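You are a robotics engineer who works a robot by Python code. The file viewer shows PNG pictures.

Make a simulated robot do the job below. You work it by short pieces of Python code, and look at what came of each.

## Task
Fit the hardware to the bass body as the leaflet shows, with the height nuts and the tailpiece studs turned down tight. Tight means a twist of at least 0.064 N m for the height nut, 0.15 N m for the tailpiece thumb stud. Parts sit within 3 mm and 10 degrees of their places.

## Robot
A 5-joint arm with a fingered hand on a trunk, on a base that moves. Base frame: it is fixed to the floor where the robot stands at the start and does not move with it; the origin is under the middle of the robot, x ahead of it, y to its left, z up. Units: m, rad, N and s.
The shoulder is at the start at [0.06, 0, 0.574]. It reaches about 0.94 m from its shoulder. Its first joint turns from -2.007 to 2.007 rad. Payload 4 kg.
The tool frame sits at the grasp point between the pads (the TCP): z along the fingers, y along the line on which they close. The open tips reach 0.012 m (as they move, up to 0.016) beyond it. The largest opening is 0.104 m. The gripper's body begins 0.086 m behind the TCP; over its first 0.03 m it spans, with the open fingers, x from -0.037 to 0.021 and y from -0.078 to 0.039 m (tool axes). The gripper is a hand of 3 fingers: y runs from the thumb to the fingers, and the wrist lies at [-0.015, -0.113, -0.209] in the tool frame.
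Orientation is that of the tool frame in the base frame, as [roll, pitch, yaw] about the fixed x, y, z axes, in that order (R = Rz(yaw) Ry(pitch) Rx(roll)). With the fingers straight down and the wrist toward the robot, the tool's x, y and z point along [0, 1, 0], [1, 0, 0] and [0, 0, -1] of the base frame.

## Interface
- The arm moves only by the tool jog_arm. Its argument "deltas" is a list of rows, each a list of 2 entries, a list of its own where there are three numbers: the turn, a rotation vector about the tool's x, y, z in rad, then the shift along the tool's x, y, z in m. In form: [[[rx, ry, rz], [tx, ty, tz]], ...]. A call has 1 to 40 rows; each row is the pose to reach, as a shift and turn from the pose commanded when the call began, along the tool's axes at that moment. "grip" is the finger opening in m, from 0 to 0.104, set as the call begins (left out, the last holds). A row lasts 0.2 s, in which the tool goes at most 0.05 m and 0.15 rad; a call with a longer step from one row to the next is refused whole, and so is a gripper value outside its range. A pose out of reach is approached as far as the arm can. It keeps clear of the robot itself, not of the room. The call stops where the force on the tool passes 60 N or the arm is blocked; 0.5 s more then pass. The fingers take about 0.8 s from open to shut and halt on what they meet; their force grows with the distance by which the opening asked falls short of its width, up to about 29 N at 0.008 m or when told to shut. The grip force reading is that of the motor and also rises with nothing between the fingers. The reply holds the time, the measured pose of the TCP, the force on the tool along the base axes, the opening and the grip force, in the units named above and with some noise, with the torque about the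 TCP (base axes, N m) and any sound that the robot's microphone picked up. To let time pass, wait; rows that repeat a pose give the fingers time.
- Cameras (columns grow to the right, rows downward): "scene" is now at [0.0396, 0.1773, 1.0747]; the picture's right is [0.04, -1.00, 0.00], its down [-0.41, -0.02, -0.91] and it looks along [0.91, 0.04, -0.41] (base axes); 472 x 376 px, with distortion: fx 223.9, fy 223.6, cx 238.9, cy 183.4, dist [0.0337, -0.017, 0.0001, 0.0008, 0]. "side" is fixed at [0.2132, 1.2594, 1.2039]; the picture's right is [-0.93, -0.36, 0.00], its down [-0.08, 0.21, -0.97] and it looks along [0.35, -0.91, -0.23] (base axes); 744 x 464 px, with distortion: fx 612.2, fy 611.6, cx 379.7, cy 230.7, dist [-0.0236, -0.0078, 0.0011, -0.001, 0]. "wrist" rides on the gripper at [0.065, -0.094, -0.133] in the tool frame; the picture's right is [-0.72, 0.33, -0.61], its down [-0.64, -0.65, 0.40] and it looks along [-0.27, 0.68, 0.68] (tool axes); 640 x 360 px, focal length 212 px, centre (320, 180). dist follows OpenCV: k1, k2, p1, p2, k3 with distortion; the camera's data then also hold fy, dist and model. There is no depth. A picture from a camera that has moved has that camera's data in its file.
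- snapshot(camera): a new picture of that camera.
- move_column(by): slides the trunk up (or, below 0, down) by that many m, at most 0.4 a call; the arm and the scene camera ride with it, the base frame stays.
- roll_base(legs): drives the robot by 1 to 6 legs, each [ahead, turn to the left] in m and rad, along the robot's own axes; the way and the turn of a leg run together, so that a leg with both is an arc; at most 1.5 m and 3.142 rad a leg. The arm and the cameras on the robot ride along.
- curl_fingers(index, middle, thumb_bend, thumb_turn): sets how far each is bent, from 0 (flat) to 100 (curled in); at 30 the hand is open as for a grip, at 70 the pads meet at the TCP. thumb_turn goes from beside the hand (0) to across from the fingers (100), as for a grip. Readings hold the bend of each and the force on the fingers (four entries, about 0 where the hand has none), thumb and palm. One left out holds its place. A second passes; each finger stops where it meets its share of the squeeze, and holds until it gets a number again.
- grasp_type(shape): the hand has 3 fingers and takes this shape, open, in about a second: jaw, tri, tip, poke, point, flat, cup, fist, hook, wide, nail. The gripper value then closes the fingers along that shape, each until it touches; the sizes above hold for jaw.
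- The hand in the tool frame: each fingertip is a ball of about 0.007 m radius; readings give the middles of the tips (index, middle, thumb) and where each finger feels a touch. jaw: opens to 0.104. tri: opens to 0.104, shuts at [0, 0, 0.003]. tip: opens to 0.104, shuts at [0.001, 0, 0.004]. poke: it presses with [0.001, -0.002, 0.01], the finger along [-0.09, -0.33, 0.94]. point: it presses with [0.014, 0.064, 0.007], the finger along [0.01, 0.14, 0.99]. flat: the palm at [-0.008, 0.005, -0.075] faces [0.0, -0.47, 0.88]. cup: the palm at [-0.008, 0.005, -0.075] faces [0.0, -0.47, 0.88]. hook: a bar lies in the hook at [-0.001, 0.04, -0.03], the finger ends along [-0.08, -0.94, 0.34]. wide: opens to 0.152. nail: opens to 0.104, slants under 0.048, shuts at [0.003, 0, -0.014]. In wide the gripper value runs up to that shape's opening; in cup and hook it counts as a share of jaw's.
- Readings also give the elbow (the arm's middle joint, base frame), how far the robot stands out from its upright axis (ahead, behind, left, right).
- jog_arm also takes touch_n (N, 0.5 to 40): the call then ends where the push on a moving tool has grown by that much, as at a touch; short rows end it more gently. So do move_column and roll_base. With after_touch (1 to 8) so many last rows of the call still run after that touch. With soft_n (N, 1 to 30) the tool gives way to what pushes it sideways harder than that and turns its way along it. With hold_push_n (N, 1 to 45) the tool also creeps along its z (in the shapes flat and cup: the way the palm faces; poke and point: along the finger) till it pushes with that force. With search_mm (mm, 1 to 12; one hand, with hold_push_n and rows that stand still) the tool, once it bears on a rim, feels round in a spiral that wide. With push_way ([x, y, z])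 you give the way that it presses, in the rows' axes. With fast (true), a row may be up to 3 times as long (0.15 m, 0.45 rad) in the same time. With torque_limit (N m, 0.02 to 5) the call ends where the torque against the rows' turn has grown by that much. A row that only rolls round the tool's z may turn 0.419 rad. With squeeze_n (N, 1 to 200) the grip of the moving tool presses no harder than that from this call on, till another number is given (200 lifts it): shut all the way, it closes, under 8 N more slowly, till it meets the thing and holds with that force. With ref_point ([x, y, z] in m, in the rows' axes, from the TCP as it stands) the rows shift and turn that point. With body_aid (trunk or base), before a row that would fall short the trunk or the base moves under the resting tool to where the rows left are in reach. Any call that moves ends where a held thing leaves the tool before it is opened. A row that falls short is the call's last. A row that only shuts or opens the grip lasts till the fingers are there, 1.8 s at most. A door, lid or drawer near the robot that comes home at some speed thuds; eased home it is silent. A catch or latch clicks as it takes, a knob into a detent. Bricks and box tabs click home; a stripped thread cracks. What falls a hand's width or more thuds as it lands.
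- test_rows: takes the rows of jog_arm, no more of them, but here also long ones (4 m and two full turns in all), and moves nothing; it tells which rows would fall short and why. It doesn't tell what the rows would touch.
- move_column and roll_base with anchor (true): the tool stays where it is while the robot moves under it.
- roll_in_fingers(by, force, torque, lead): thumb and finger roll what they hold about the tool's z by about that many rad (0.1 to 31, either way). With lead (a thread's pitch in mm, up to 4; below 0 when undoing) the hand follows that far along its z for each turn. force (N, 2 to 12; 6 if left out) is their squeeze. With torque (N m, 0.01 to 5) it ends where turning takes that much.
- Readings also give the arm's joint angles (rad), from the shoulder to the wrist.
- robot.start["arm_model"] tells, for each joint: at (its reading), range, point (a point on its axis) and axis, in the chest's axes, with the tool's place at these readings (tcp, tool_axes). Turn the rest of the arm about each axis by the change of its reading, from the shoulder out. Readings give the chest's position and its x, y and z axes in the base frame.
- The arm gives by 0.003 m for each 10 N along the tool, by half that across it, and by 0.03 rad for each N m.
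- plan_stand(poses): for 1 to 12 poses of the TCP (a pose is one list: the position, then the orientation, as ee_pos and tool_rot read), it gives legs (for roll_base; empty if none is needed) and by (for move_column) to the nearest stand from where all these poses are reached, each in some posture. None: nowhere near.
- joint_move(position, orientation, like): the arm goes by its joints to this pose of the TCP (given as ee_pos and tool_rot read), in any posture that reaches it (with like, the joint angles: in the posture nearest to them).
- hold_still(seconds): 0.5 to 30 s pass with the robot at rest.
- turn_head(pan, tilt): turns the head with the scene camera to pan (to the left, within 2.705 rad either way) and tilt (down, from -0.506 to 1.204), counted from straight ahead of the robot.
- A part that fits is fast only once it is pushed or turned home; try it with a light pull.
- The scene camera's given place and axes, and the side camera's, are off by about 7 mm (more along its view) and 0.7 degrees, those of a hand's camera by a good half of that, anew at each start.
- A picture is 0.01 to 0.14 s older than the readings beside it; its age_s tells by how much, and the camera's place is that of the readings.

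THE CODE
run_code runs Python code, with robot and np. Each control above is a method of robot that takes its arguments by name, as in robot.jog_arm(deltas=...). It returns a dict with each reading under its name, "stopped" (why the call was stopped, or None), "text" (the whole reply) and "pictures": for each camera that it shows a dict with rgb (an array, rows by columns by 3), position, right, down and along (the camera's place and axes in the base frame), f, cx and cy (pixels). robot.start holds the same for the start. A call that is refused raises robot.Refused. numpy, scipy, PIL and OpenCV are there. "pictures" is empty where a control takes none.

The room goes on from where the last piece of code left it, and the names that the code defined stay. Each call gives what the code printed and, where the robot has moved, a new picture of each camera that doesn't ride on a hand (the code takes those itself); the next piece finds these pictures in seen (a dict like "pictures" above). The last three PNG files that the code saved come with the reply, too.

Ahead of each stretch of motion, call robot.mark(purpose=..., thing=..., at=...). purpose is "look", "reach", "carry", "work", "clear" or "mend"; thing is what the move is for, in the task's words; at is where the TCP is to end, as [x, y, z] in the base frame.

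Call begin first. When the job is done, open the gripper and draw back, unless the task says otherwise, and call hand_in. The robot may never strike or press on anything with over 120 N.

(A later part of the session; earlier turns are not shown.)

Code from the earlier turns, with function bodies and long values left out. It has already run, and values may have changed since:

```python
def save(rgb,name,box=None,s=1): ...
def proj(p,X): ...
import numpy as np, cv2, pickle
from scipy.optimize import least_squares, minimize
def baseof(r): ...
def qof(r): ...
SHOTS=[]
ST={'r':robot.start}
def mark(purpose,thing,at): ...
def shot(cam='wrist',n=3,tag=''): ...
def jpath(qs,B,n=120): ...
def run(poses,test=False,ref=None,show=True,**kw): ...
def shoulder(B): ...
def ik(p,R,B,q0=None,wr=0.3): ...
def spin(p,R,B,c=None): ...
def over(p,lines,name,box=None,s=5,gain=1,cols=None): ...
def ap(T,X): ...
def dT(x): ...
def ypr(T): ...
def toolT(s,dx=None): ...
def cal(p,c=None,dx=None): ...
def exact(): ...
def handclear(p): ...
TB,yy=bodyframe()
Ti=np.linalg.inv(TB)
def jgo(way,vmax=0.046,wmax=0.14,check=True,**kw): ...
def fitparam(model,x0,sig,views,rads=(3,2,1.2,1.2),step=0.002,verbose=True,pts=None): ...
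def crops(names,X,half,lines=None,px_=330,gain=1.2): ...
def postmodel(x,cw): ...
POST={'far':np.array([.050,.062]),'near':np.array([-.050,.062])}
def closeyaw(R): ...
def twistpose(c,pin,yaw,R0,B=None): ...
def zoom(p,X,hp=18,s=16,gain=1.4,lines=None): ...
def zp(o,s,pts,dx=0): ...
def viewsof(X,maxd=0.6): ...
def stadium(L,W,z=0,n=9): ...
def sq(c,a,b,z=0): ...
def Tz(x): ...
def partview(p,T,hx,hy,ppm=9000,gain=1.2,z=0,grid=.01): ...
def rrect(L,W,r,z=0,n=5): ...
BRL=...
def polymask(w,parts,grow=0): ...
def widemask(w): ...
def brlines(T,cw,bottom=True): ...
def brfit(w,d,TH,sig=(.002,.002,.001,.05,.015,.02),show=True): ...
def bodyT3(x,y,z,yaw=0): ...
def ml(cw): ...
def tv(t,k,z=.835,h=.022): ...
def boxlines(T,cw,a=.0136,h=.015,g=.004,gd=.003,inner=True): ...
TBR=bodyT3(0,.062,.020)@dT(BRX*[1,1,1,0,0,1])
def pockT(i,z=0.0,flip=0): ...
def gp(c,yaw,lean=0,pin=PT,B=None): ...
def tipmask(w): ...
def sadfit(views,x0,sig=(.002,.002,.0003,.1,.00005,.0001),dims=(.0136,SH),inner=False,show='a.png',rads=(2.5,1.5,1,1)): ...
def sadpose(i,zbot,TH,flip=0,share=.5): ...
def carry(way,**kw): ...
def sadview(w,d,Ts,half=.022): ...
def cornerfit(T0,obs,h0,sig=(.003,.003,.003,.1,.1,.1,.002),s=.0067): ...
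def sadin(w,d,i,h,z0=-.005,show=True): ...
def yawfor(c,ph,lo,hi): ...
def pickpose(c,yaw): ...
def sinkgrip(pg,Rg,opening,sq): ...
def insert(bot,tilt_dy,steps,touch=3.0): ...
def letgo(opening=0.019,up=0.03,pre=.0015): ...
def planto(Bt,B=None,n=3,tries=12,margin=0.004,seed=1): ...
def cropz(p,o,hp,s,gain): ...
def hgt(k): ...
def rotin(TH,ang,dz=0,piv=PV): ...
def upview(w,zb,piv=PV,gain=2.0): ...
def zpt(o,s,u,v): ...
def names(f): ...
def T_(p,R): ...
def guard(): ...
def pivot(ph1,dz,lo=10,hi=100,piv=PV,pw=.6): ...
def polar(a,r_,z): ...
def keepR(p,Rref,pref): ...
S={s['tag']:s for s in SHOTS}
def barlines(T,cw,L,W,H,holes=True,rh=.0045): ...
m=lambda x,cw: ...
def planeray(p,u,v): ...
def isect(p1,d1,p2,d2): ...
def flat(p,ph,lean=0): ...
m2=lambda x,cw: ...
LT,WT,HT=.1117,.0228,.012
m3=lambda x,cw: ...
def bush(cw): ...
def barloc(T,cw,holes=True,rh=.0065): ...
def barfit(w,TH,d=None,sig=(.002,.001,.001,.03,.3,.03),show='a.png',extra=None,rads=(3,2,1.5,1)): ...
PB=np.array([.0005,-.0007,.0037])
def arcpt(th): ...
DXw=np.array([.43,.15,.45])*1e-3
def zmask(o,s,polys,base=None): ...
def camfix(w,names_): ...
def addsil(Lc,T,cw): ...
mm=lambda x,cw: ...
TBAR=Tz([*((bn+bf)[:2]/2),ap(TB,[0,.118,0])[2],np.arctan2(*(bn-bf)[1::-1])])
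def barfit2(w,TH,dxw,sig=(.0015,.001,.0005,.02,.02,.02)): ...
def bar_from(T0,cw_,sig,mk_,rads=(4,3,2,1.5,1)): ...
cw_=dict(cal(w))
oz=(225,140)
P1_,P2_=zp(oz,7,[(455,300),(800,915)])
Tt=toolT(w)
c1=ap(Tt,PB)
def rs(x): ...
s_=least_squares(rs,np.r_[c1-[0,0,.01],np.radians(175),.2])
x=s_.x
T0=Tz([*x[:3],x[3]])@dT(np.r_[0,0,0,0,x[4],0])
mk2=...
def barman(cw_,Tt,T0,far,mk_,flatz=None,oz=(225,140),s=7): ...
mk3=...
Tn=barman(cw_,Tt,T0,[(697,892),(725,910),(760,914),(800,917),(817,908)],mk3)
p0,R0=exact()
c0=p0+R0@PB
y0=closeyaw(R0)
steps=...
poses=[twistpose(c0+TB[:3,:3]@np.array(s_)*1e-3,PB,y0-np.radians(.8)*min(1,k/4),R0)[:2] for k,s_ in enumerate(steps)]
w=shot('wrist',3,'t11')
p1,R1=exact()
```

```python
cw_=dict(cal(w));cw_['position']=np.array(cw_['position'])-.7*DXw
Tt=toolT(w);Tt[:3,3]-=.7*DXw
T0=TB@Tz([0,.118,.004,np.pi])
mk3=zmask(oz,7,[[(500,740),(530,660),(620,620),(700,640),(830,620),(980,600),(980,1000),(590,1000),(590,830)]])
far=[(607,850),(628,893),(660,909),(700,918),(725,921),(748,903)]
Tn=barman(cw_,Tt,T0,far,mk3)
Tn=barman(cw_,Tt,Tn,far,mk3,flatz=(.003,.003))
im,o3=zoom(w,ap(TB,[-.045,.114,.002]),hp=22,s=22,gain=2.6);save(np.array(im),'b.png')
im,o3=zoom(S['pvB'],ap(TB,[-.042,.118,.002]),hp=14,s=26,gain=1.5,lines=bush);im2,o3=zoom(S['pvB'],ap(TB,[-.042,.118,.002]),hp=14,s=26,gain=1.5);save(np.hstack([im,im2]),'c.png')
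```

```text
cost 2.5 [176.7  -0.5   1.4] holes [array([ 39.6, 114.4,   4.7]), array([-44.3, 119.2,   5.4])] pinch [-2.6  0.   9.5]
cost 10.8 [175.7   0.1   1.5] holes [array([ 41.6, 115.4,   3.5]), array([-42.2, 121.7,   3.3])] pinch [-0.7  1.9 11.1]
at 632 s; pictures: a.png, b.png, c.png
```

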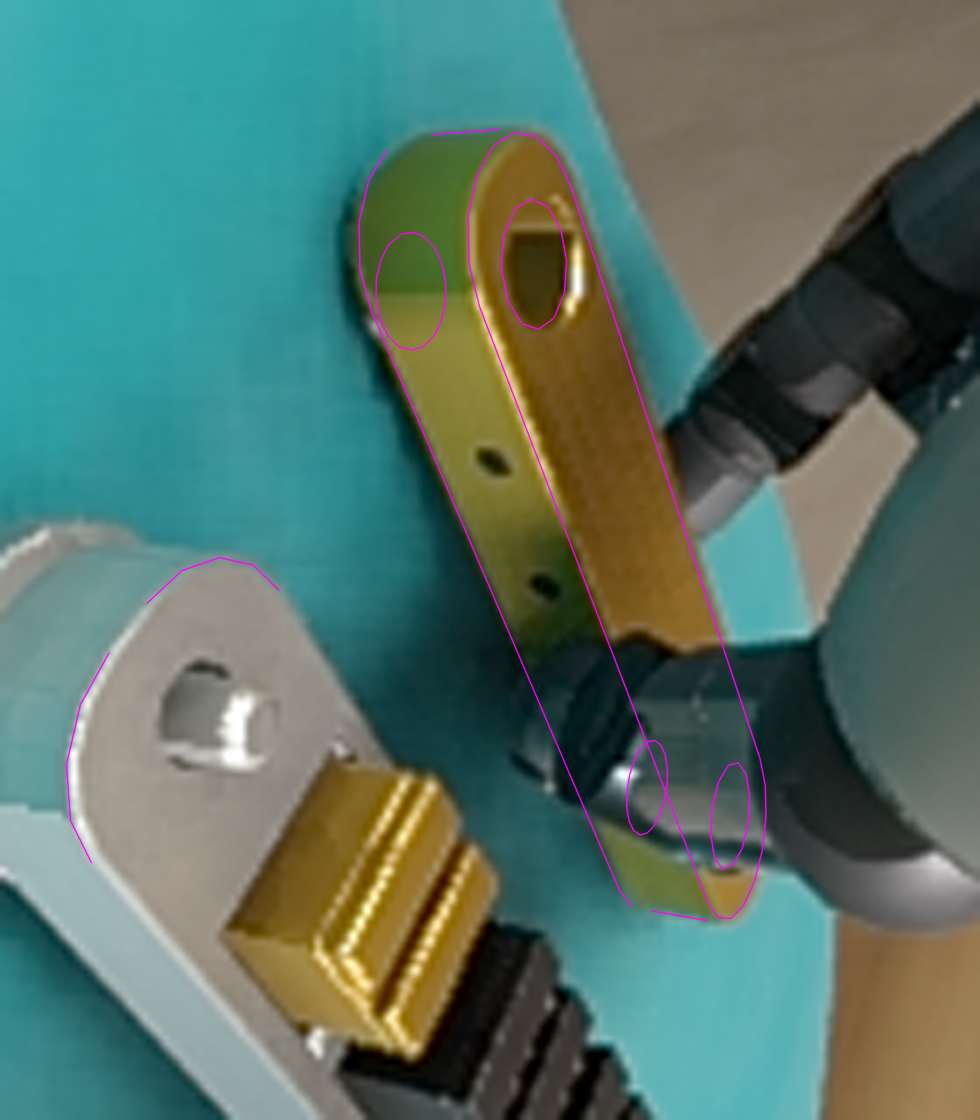

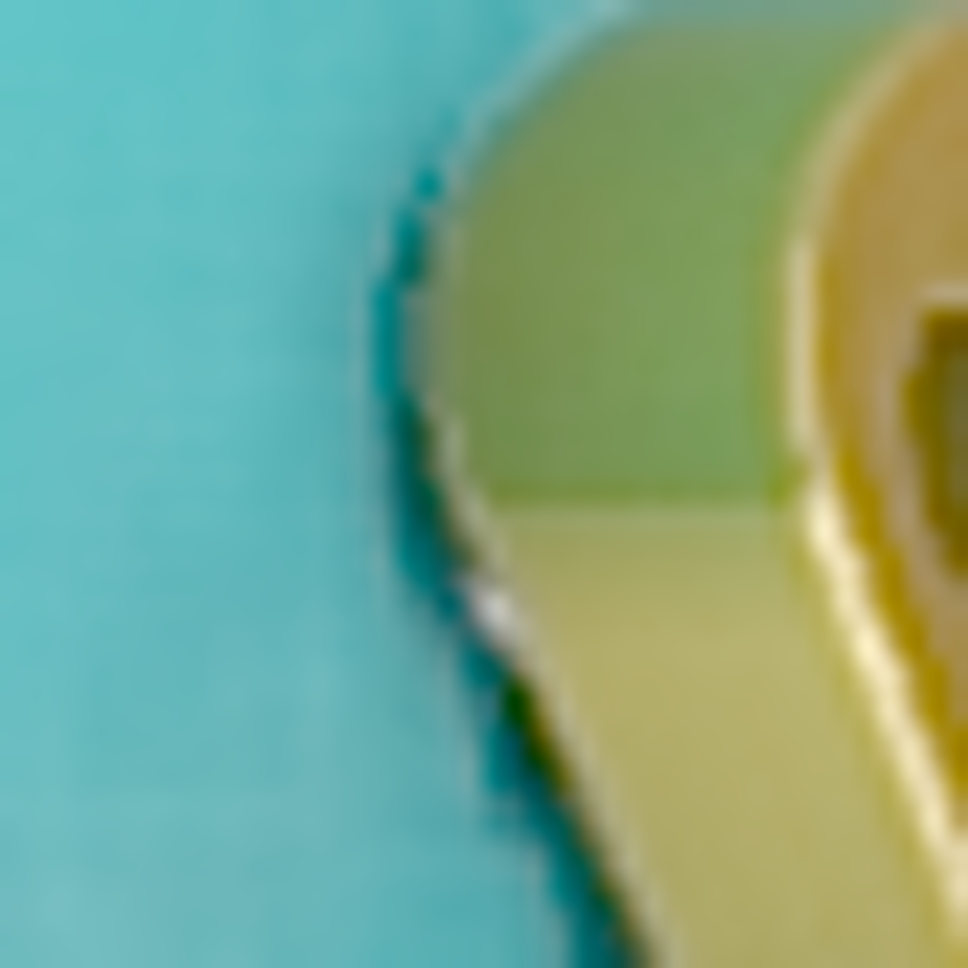

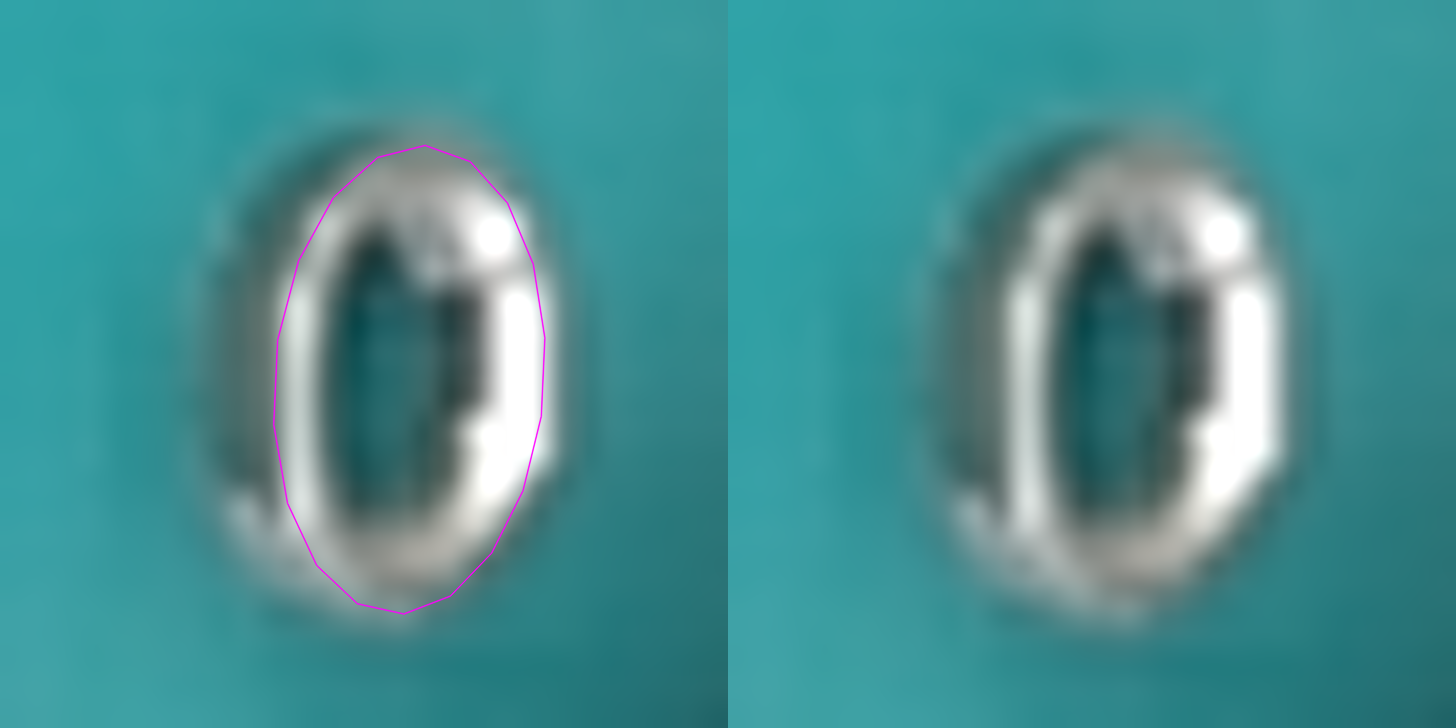

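```python
p0,R0=exact();c0=p0+R0@PB;y0=closeyaw(R0)
steps=[(0,0,1.5,0),(0,0,2.6,.6),(.1,-.3,3,2.3),(.2,-.5,3,3.8),(.2,-.5,2.2,4.2),(.2,-.5,.8,4.2),(.2,-.5,-.8,4.2),(.2,-.5,-1.5,4.2)]
poses=[twistpose(c0+TB[:3,:3]@np.array(s_[:3])*1e-3,PB,y0+np.radians(s_[3]),R0)[:2] for s_ in steps]
mark('carry','tailpiece',poses[-1][0])
r=run(poses,ref=(p0,R0))
w=shot('wrist',3,'t12')
p1,R1=exact();print(ap(Ti,p1+R1@PB)*1e3)
save(w['rgb'],'a.png',(225,140,365,300),7)
```

```text
t 633.5 F [0.2, 1.3, 0.0] T [0.02, 0.01, -0.01] gap 0.0175 gf 7.3 ff [7.1, 0.0, 0.1, 0.0, 5.7] q [-0.058  0.75   1.326  0.171 -0.909] B [0.154  0.2907 0.9033 0.9727]
   >> touch: [[0.0008, 0.0106, 0.0046], -, [-0.0003, -0.0121, 0.003]]
   err mm [ 0.2328 -1.2     0.1328] rot deg [ 0.1472 -0.3646  0.137 ]
[  1.5149 116.2606  14.0568]
at 634 s; pictures: scene, side, a.png
```

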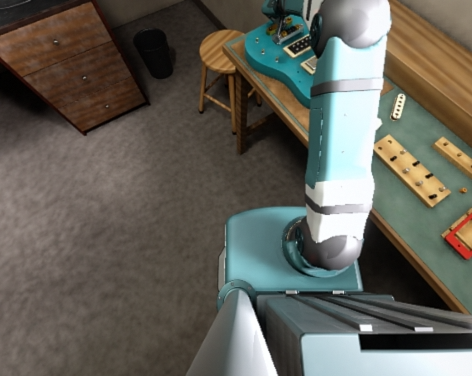

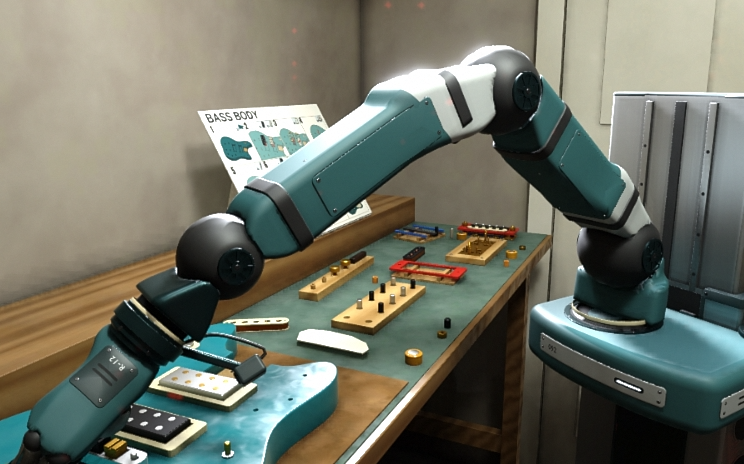

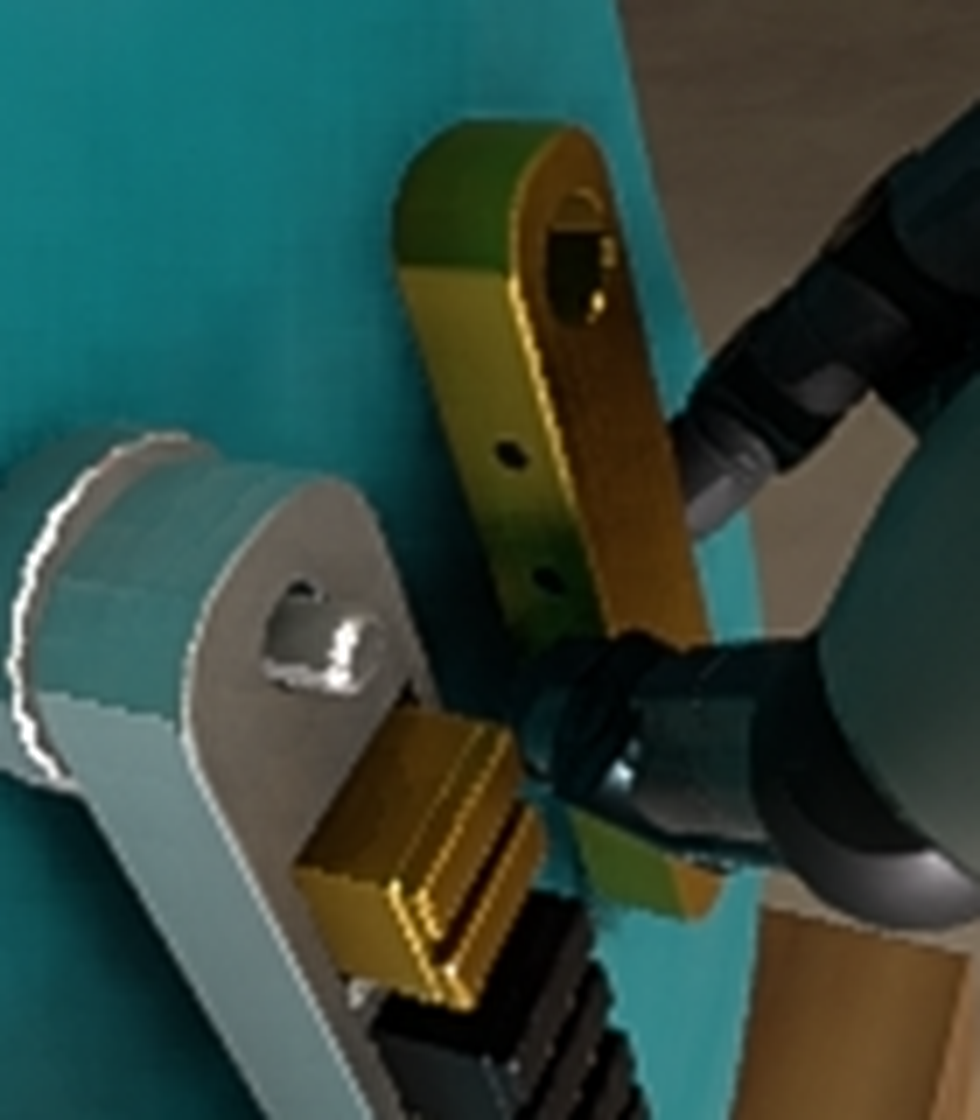

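```python
cw_=dict(cal(w));cw_['position']=np.array(cw_['position'])-.7*DXw
Tt=toolT(w);Tt[:3,3]-=.7*DXw
T0=TB@Tz([0,.117,.002,np.pi])@dT(np.r_[0,0,0,0,.03,0])
mk3=zmask(oz,7,[[(490,740),(530,650),(620,620),(700,640),(830,620),(980,600),(980,1000),(540,1000),(540,830)]])
far=[(577,835),(600,893),(640,908),(680,917),(700,918),(717,900)]
Tn=barman(cw_,Tt,T0,far,mk3)
Tn=barman(cw_,Tt,Tn,far,mk3,flatz=(.0007,None))
Tn=barman(cw_,Tt,Tn,far,mk3,flatz=(.0007,.003))
```

```text
cost 2.6 [179.9   1.    0.3] holes [array([ 40.7, 116.1,   4.6]), array([-43.3, 116.3,   3.1])] pinch [-2.7  0.1  9.9]
cost 10.1 [178.8   1.7   0.3] holes [array([ 42.7, 117.1,   3.8]), array([-41.3, 118.9,   1.2])] pinch [-0.9  1.9 11.2]
cost 12.1 [178.7   1.6   0.4] holes [array([ 43. , 117.3,   3.5]), array([-41. , 119.2,   1.1])] pinch [-0.6  2.2 11.4]
at 634 s; pictures: a.png
```

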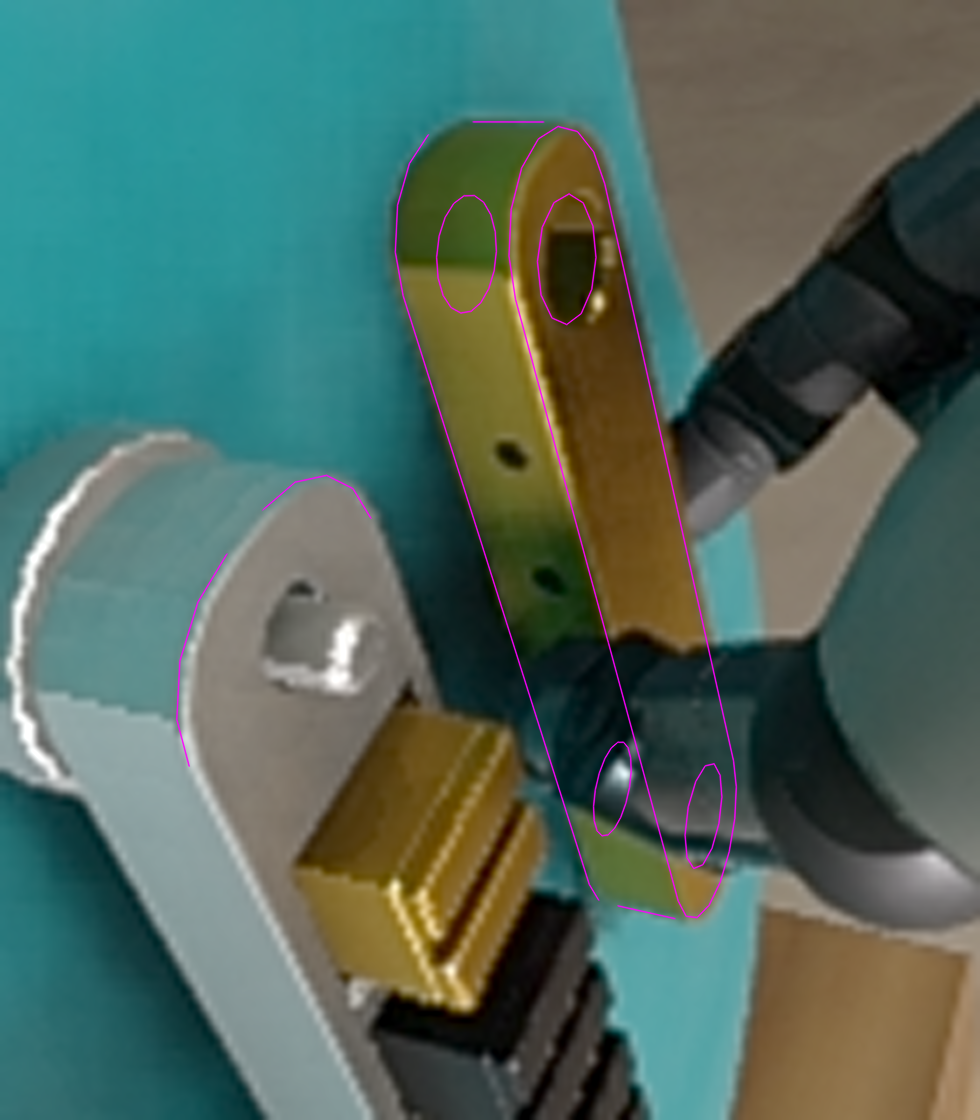

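```python
p0,R0=exact();c0=p0+R0@PB;y0=closeyaw(R0)
steps=[(0,.7,-.2),(0,1.4,-.6),(0,2.0,-1.1),(0,2.1,-1.7),(0,1.7,-2.2),(0,1.6,-2.3),(0,1.6,-2.3)]
poses=[twistpose(c0+TB[:3,:3]@np.array(s_[:3])*1e-3,PB,y0,R0)[:2] for s_ in steps]
r=run(poses,ref=(p0,R0))
w=shot('wrist',3,'t13')
p1,R1=exact();print(ap(Ti,p1+R1@PB)*1e3)
save(w['rgb'],'b.png',(225,140,365,300),7)
cw_=dict(cal(w));cw_['position']=np.array(cw_['position'])-.7*DXw
over(cw_,[ap(TBAR,l) for l in addsil(barloc(TBAR,cw_['position']),TBAR,cw_['position'])],'a.png',(225,140,365,300),7,1.5)
```

```text
t 635.0 F [-0.1, 0.1, 1.2] T [0.0, -0.01, -0.05] gap 0.0171 gf 7.2 ff [6.5, 0.1, 0.1, 0.1, 6.4] q [-0.058  0.757  1.321  0.171 -0.908] B [0.1538 0.2905 0.9032 0.9727]
   >> touch: [[0.0004, 0.0112, 0.0043], -, [-0.0012, -0.0124, 0.0033]]
   err mm [ 0.0492 -0.3117  0.1291] rot deg [-0.0853 -0.0879  0.0449]
[  1.6865 117.4978  12.2475]
at 635 s; pictures: scene, side, b.png, a.png
```

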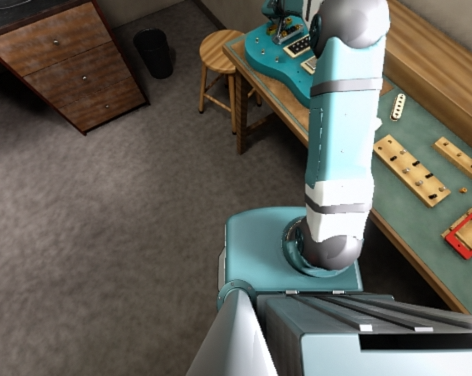

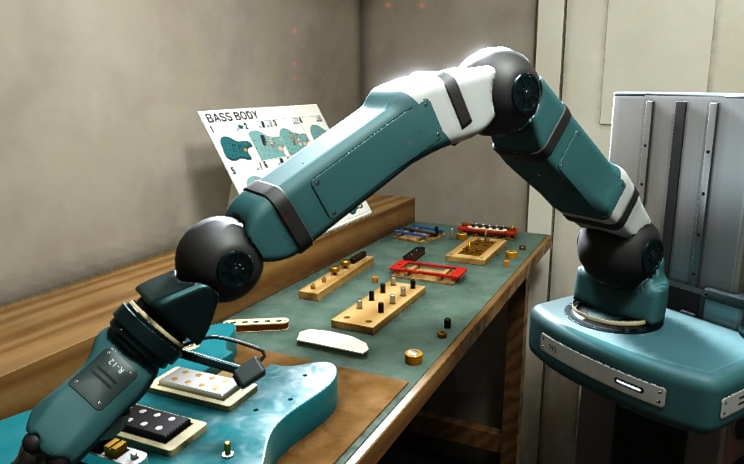

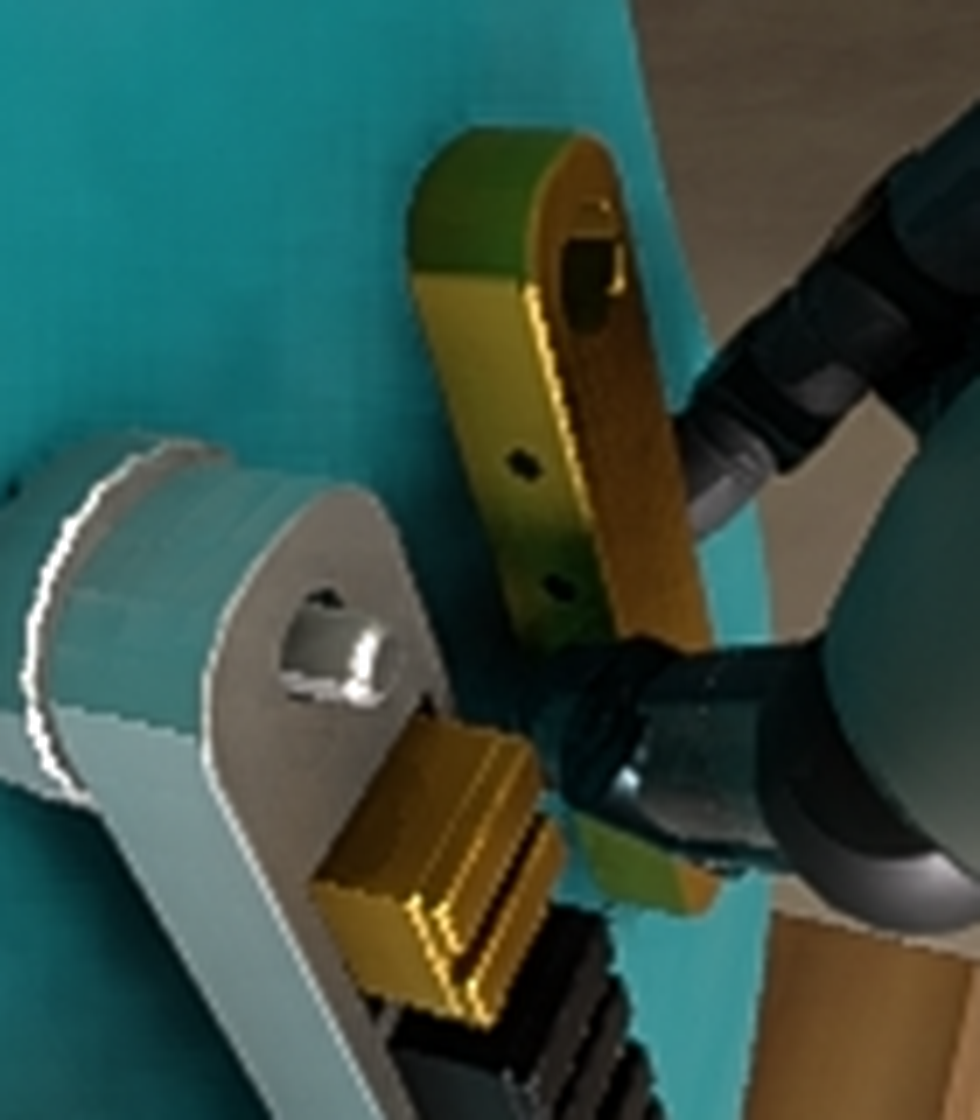

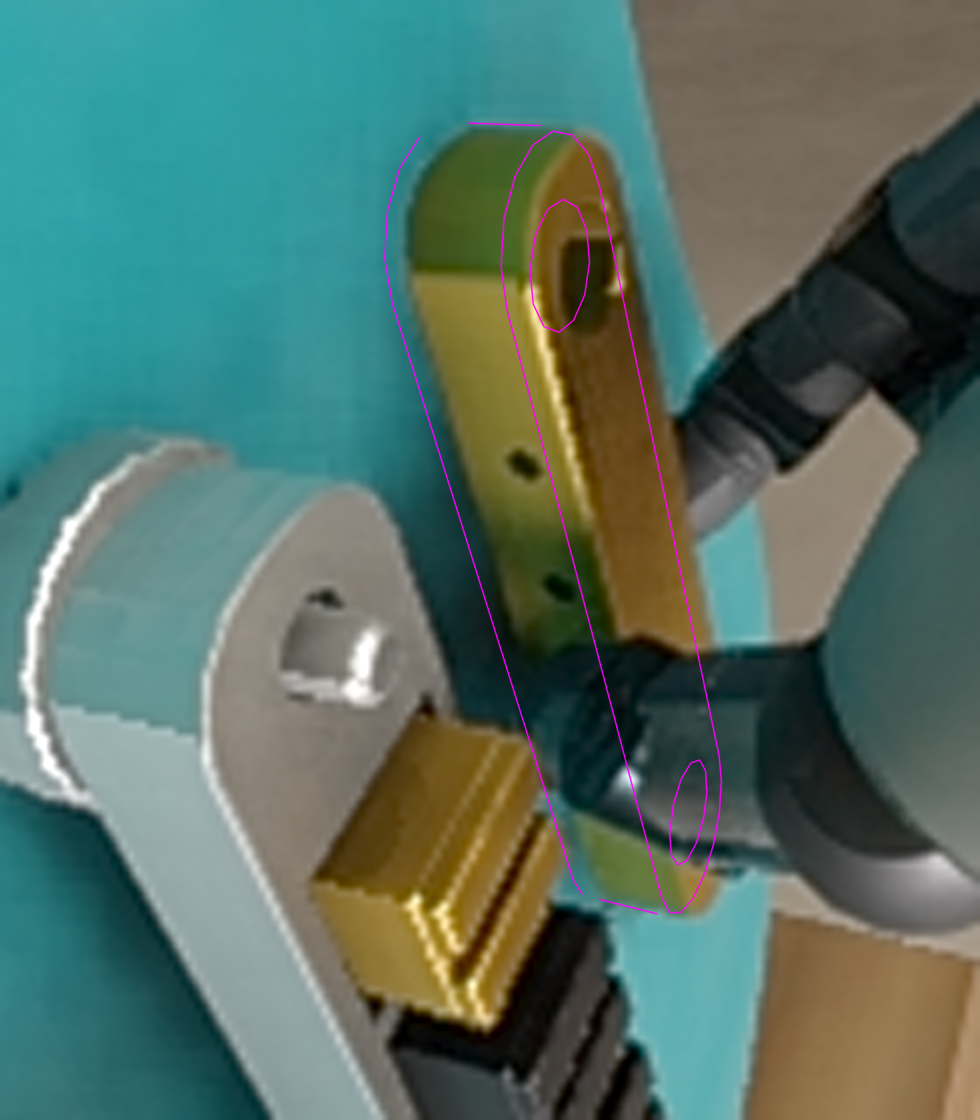

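```python
def camoff(w,show=None):
    c0=cal(w);L=[ap(TBR,l) for l in BRL]
    post=[np.array(l) for l in postmodel([*POST['n'],.025,.0025],c0['position'])] if False else []
    x=fitparam(lambda x,cw:[l+x for l in L],np.zeros(3),(.001,.001,.001),[(c0,tipmask(w),1)],rads=(2.5,1.5,1),step=.001)
    return x
for k in ['t7','t10','t11','t12','t13']:
    ww=[s for s in SHOTS if s['tag']==k][-1];print(k,(toolT(ww)[:3,3]*1e3).round(1),ww['state']['chest position']);camoff(ww)
over(cal(w),[ap(TBR,l) for l in BRL]+[ap(TBAR,l) for l in addsil(barloc(TBAR,cw_['position']),TBAR,cw_['position'])],'a.png',(205,140,365,340),6,1.5)
save(w['rgb'],'b.png',s=2)
```

```text
t7 [638.  962.3 878.3] [0.1544, 0.2906, 0.972]
   n 214 med px 0.30 x [-0.64 -0.23  0.35] +- [0.14 0.04 0.13]
t10 [635.3 943.6 899. ] [0.154, 0.2908, 0.9726]
   n 282 med px 0.51 x [-0.36  0.19  0.47] +- [0.15 0.06 0.14]
t11 [635.7 941.9 882.5] [0.1539, 0.2906, 0.9726]
   n 293 med px 0.45 x [0.05 0.3  0.3 ] +- [0.17 0.07 0.14]
t12 [636.2 941.  881.6] [0.154, 0.2907, 0.9727]
   n 325 med px 0.42 x [-0.29 -0.26  0.85] +- [0.15 0.09 0.11]
t13 [636.4 942.2 879.8] [0.1538, 0.2905, 0.9727]
   n 309 med px 0.34 x [-0.26  0.42  0.93] +- [0.16 0.09 0.11]
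at 635 s; pictures: a.png, b.png
```

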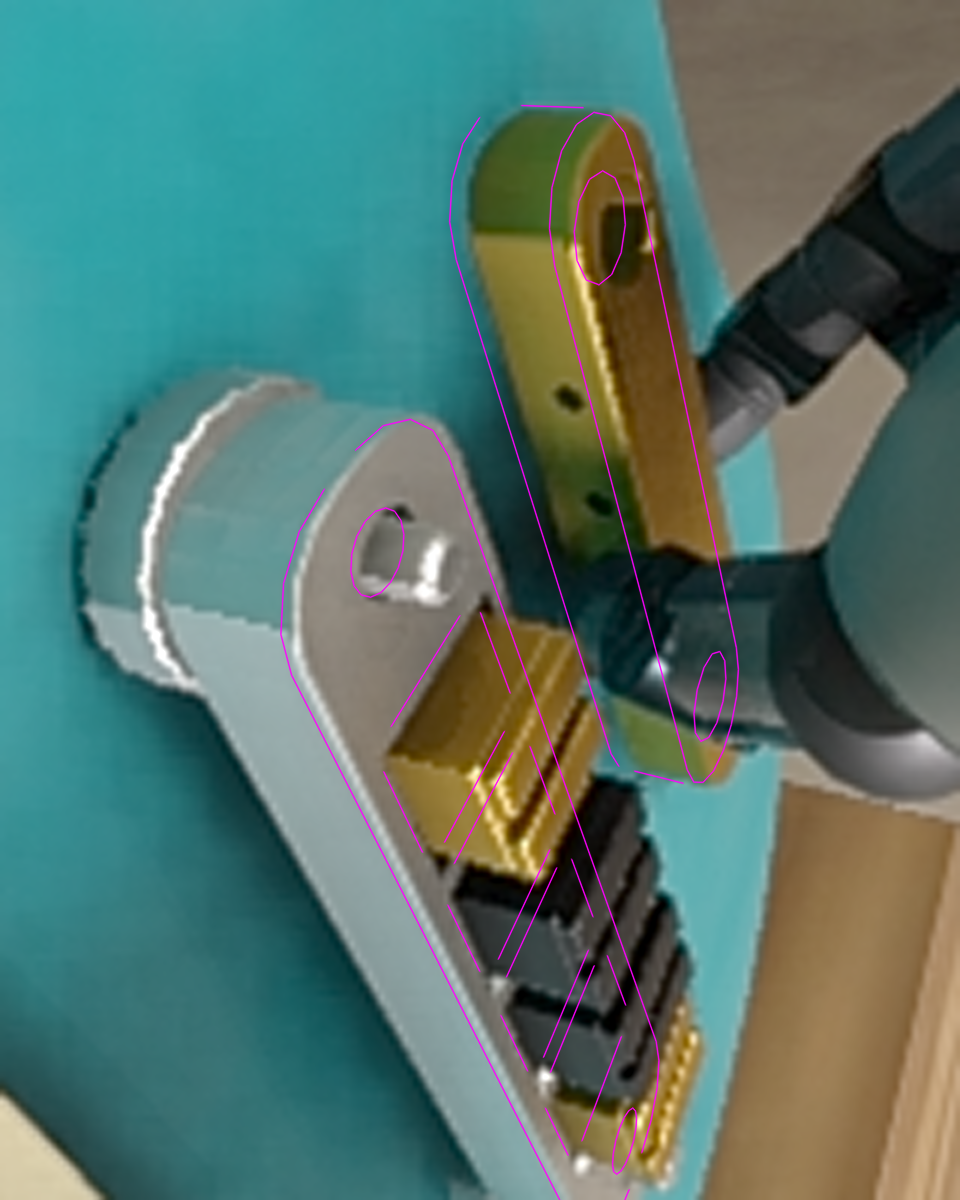

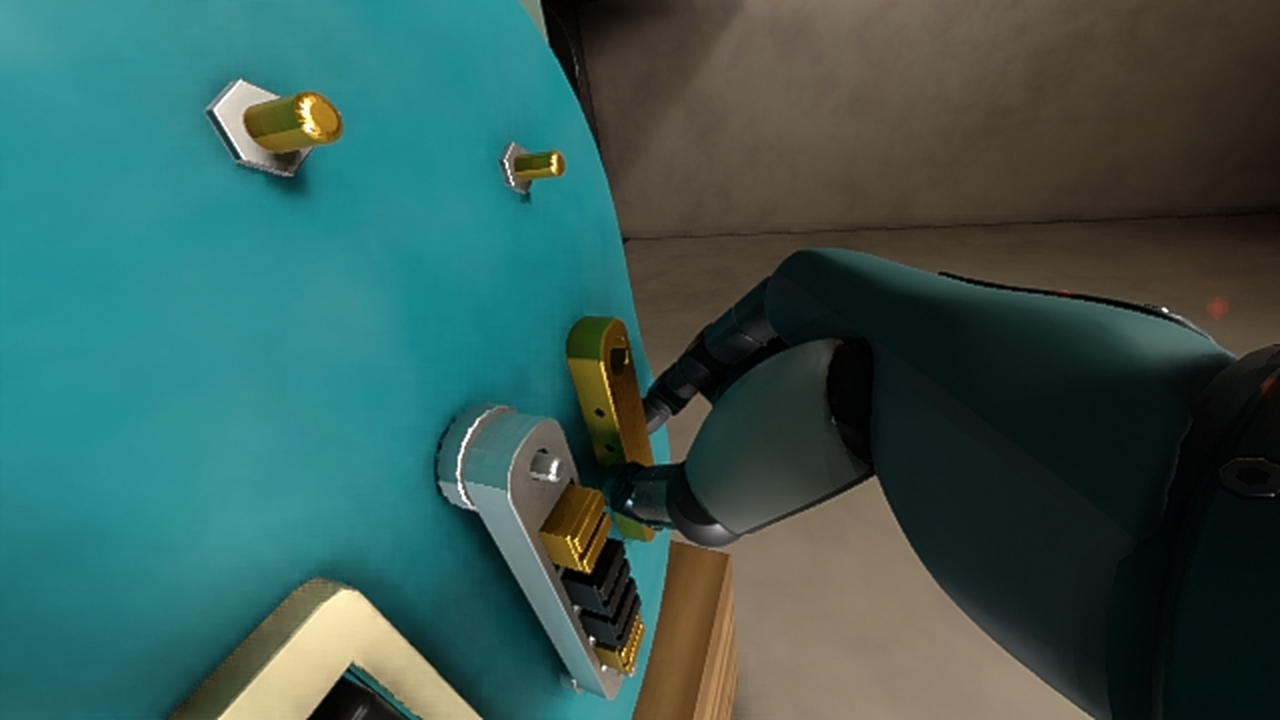

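```python
p0,R0=exact();mark('clear','tailpiece',p0+[0,0,.05])
r=run([(p0+[0,0,z],R0) for z in [.0005,.001,.004,.014,.03,.044,.05]],ref=(p0,R0),grip=.029)
w=shot('wrist',3,'t14');x=camoff(w)
cw_=dict(cal(w));cw_['position']=np.array(cw_['position'])-(x-np.array([-.64,-.23,.35])*1e-3+.7*DXw)
Lc=addsil(barloc(TBAR,cw_['position']),TBAR,cw_['position'])
mm=lambda x,cw:[ap(TBAR@dT(x),l) for l in Lc]
x=fitparam(mm,np.zeros(6),(.0005,.0005,.003,.01,.04,.01),[(cw_,tipmask(w),1)],rads=(2.5,1.5,1),step=.001)
Tb=Ti@TBAR@dT(x);print(ypr(Tb).round(1),[(ap(Tb,[s*.042,0,0])*1e3).round(1) for s in(-1,1)])
uv=proj(cw_,TBAR[:3,3]).ravel();over(cw_,mm(np.zeros(6),None),'a.png',(int(uv[0])-50,int(uv[1])-60,int(uv[0])+50,int(uv[1])+60),9,1.5)
save(w['rgb'],'b.png',s=2)
```

```text
t 637.6 F [-0.6, 0.3, 0.1] T [-0.02, -0.02, -0.01] gap 0.0275 gf 0.1 ff [0.0, 0.0, 0.0, 0.0, 0.1] q [-0.059  0.702  1.272  0.276 -0.909] B [0.154  0.2907 0.9033 0.9727]
   err mm [ 0.4963  0.857  -2.4609] rot deg [-0.0222  0.0439  0.1001]
   n 292 med px 0.35 x [ 0.92  0.82 -1.72] +- [0.15 0.07 0.15]
   n 441 med px 0.15 x [ 0.41  0.34  2.58 -8.37 10.52  0.42] +- [0.21 0.2  0.22 3.8  2.49 2.3 ]
[-179.8    0.6   -0.5] [array([ 41.3, 117.6,   3. ]), array([-42.7, 117.4,   2.1])]
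at 638 s; pictures: scene, side, a.png, b.png
```

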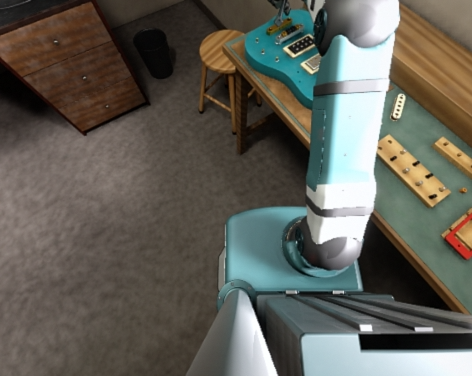

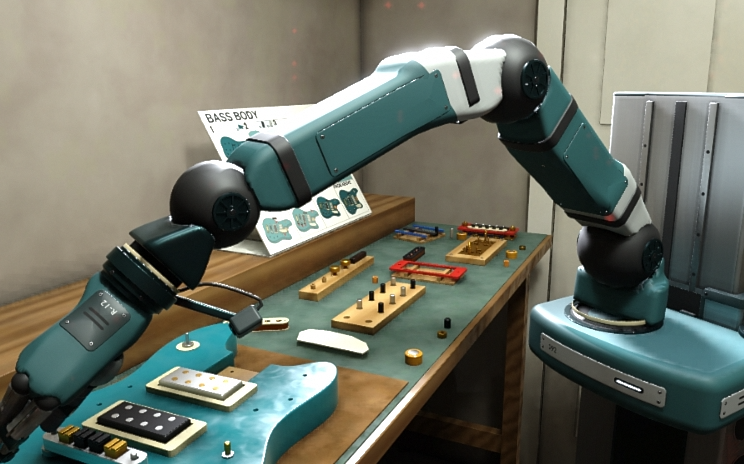

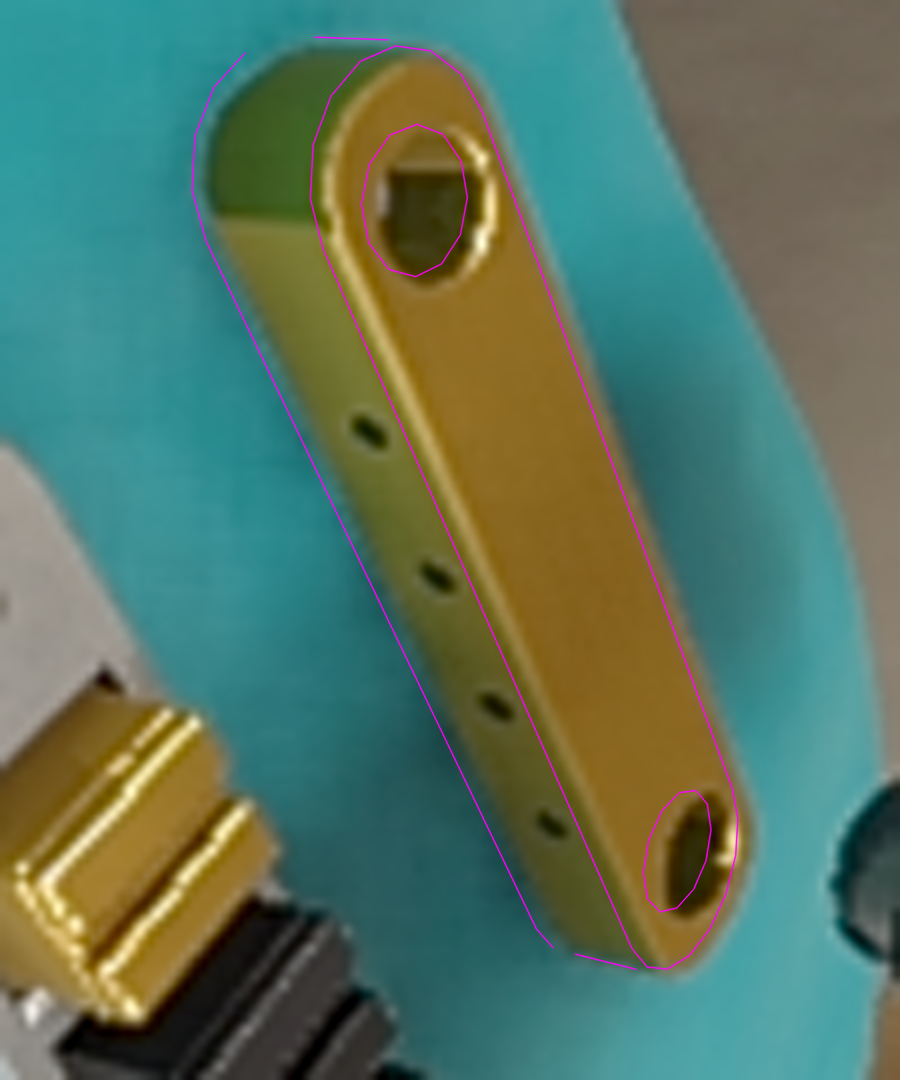

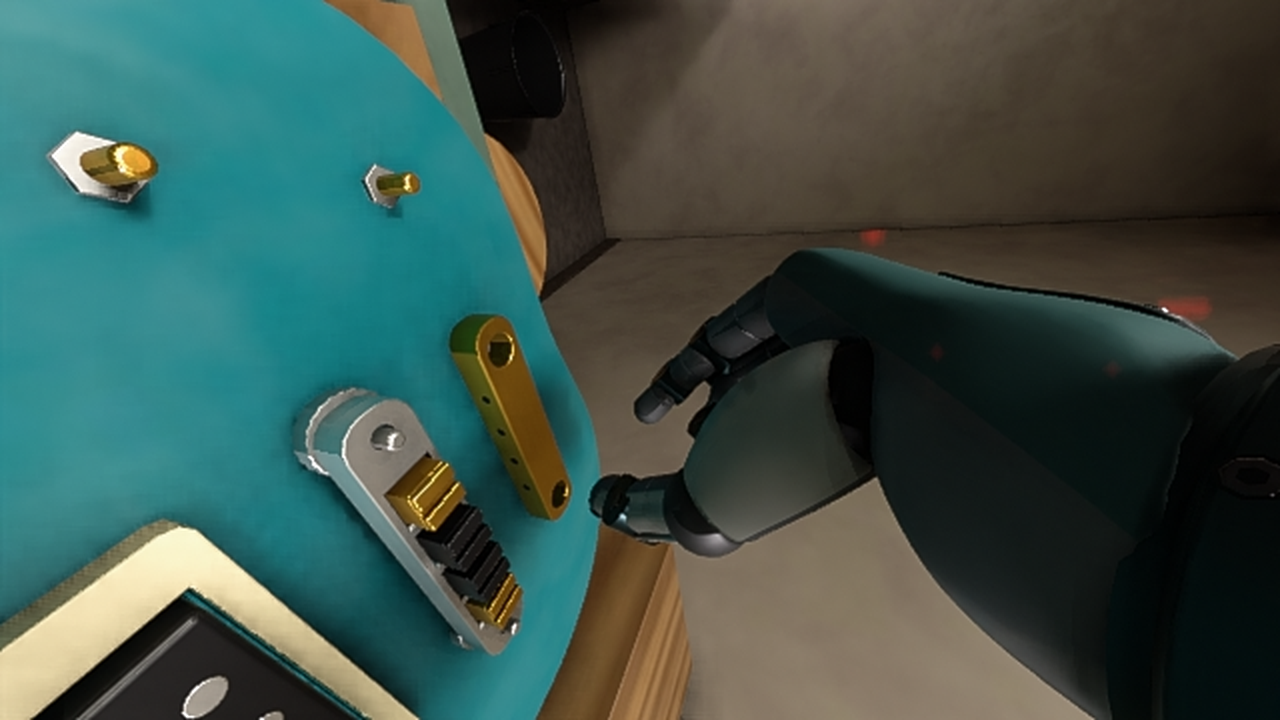

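```python
guard()
S={s['tag']:s for s in SHOTS}
Xs=np.array([.7075,.18,.845]);print(viewsof(Xs)[:25])
A=crops([S[k] for k in ['n2a','n1a','sb1']],Xs,.05,None,px_=520,gain=1.3);B_=crops([S[k] for k in ['side_n1a','gC1d','h1']],Xs,.05,None,px_=520,gain=1.3)
save(np.vstack([np.array(A),np.array(B_)]),'a.png')
```

```text
[(np.float64(0.48), 182, 'sb2', 'wrist'), (np.float64(0.53), 181, 'sb1', 'wrist'), (np.float64(0.83), 113, 'n2c', 'wrist'), (np.float64(0.86), 112, 'n2b', 'wrist'), (np.float64(0.97), 16, 'bp4', 'wrist'), (np.float64(0.97), 17, 'bp5', 'wrist'), (np.float64(0.97), 81, 'n1c', 'wrist'), (np.float64(0.97), 82, 'n1d', 'wrist'), (np.float64(1.01), 80, 'n1b', 'wrist'), (np.float64(1.03), 110, 'n2a', 'wrist'), (np.float64(1.06), 14, 'bp3', 'wrist'), (np.float64(1.11), 83, 'n1e', 'wrist'), (np.float64(1.13), 78, 'n1a', 'wrist'), (np.float64(1.17), 29, 'cp2', 'wrist'), (np.float64(1.24), 10, 'bp1', 'wrist'), (np.float64(1.25), 12, 'bp2', 'wrist'), (np.float64(1.28), 27, 'cp1', 'wrist'), (np.float64(1.29), 18, 'bp6', 'wrist'), (np.float64(1.4), 171, 'sa2', 'wrist'), (np.float64(1.46), 169, 'sa1', 'wrist'), (np.float64(1.49), 30, 'cp3', 'wrist'), (np.float64(1.52), 7, 'h1', 'wrist'), (np.float64(1.64), 64, 'ra2', 'wrist'), (np.float64(1.71), 62, 'ra1', 'wrist'), (np.float64(1.89), 65, 'ra3', 'wrist')]
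at 638 s; pictures: a.png
```

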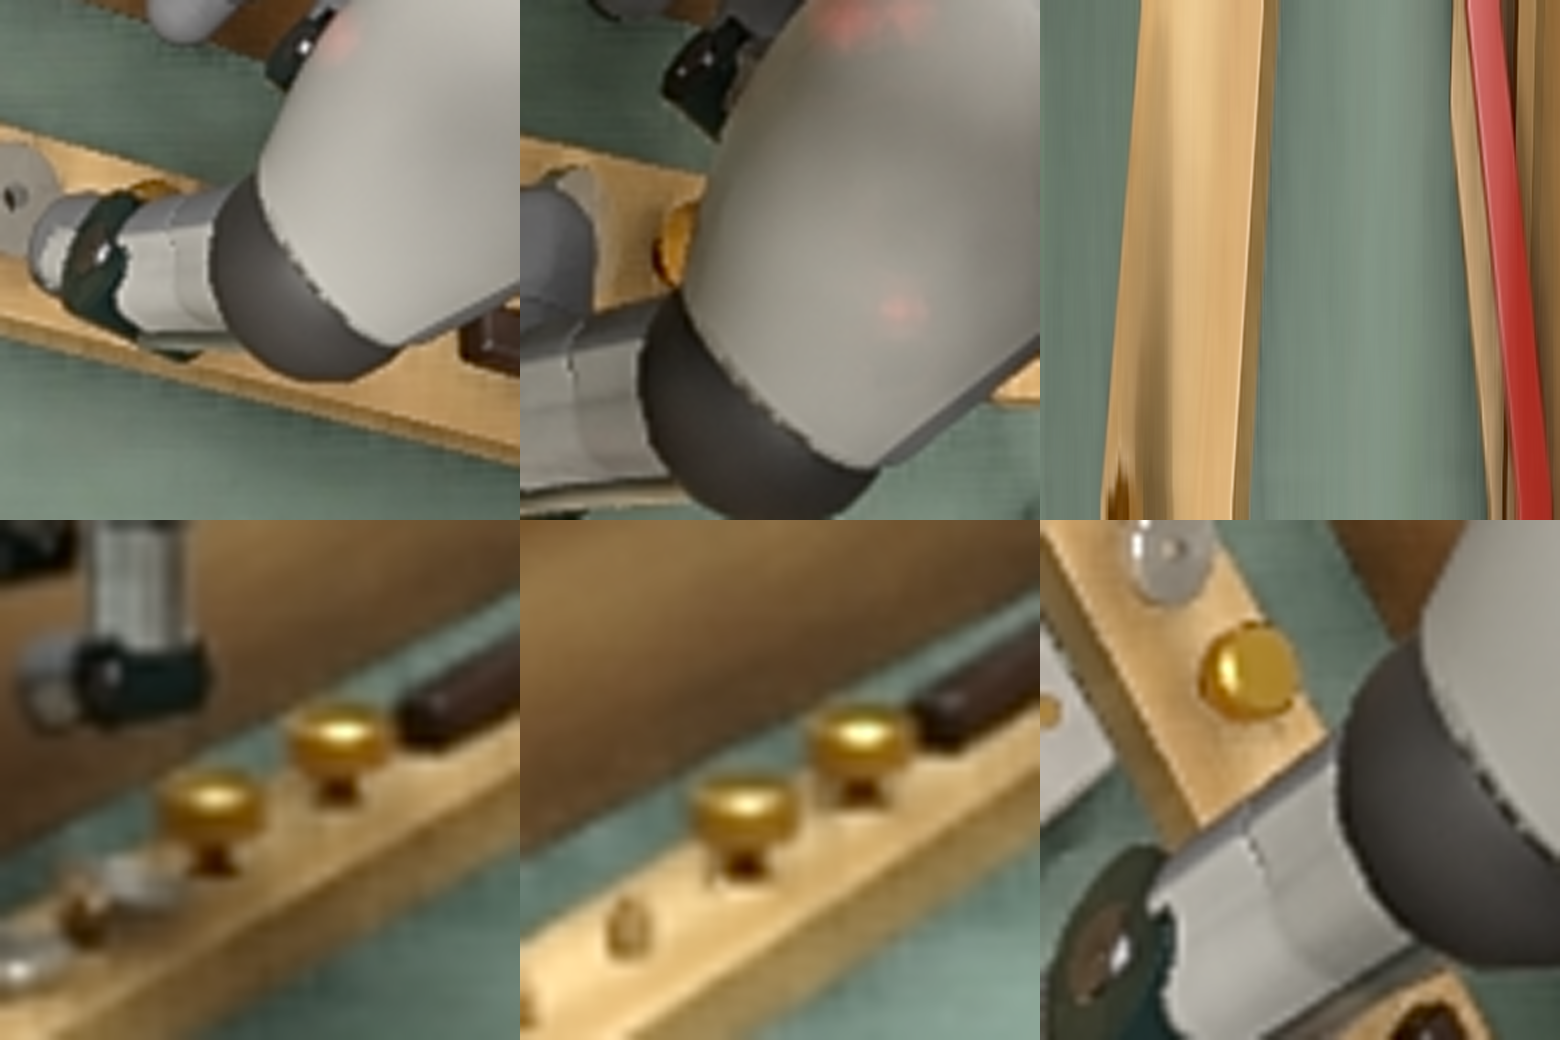

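```python
import linecache
ks=sorted([k for k in linecache.cache if k.startswith('code')],key=lambda k:int(k[4:]))
B=baseof(ST['r']);s2=shoulder(B)
cS=np.array([.710,.204,.848])
hv=flat(cS+[-.022,.008,.05],0)
way=[flat(ap(TB,[-.01,.04,.085]),-26),flat(polar(25,.55,.945),-12),flat(polar(-3,.50,.925),-2),hv]
qs=[qof(ST['r'])]+[ik(*spin(p,R,B)[:2],B)[0] for p,R in way]
pp=jpath(qs,B);print(np.array([p for p,R in pp[::10]]).round(3),min(handclear(p) for p,R in pp))
mark('reach','tailpiece thumb stud',cS)
r=jgo(way,grip=.034)
w=shot('wrist',3,'s1a');d=shot('side',5,'s1ad')
save(w['rgb'],'a.png',s=2)
```

```text
[[0.636 0.943 0.929]
 [0.623 0.91  0.941]
 [0.621 0.871 0.951]
 [0.63  0.829 0.959]
 [0.648 0.77  0.961]
 [0.667 0.701 0.959]
 [0.681 0.629 0.954]
 [0.691 0.561 0.947]
 [0.695 0.492 0.939]
 [0.693 0.42  0.932]
 [0.691 0.349 0.928]
 [0.692 0.278 0.925]] 0.018193602499575426
   path clear 0.018 min z 0.901
t 642.0 F [0.6, 0.1, 0.0] T [-0.02, -0.03, -0.03] gap 0.031 gf 0.0 ff [0.1, 0.0, 0.0, 0.0, 0.1] q [1.187 0.148 2.087 0.257 0.005] B [0.1541 0.2905 0.9033 0.9727]
   at [0.6798 0.2113 0.9044] err mm [-8.5772 -0.2464  3.0861] deg [ 0.1073 -0.2405 -0.5419]
at 642 s; pictures: scene, side, a.png
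```

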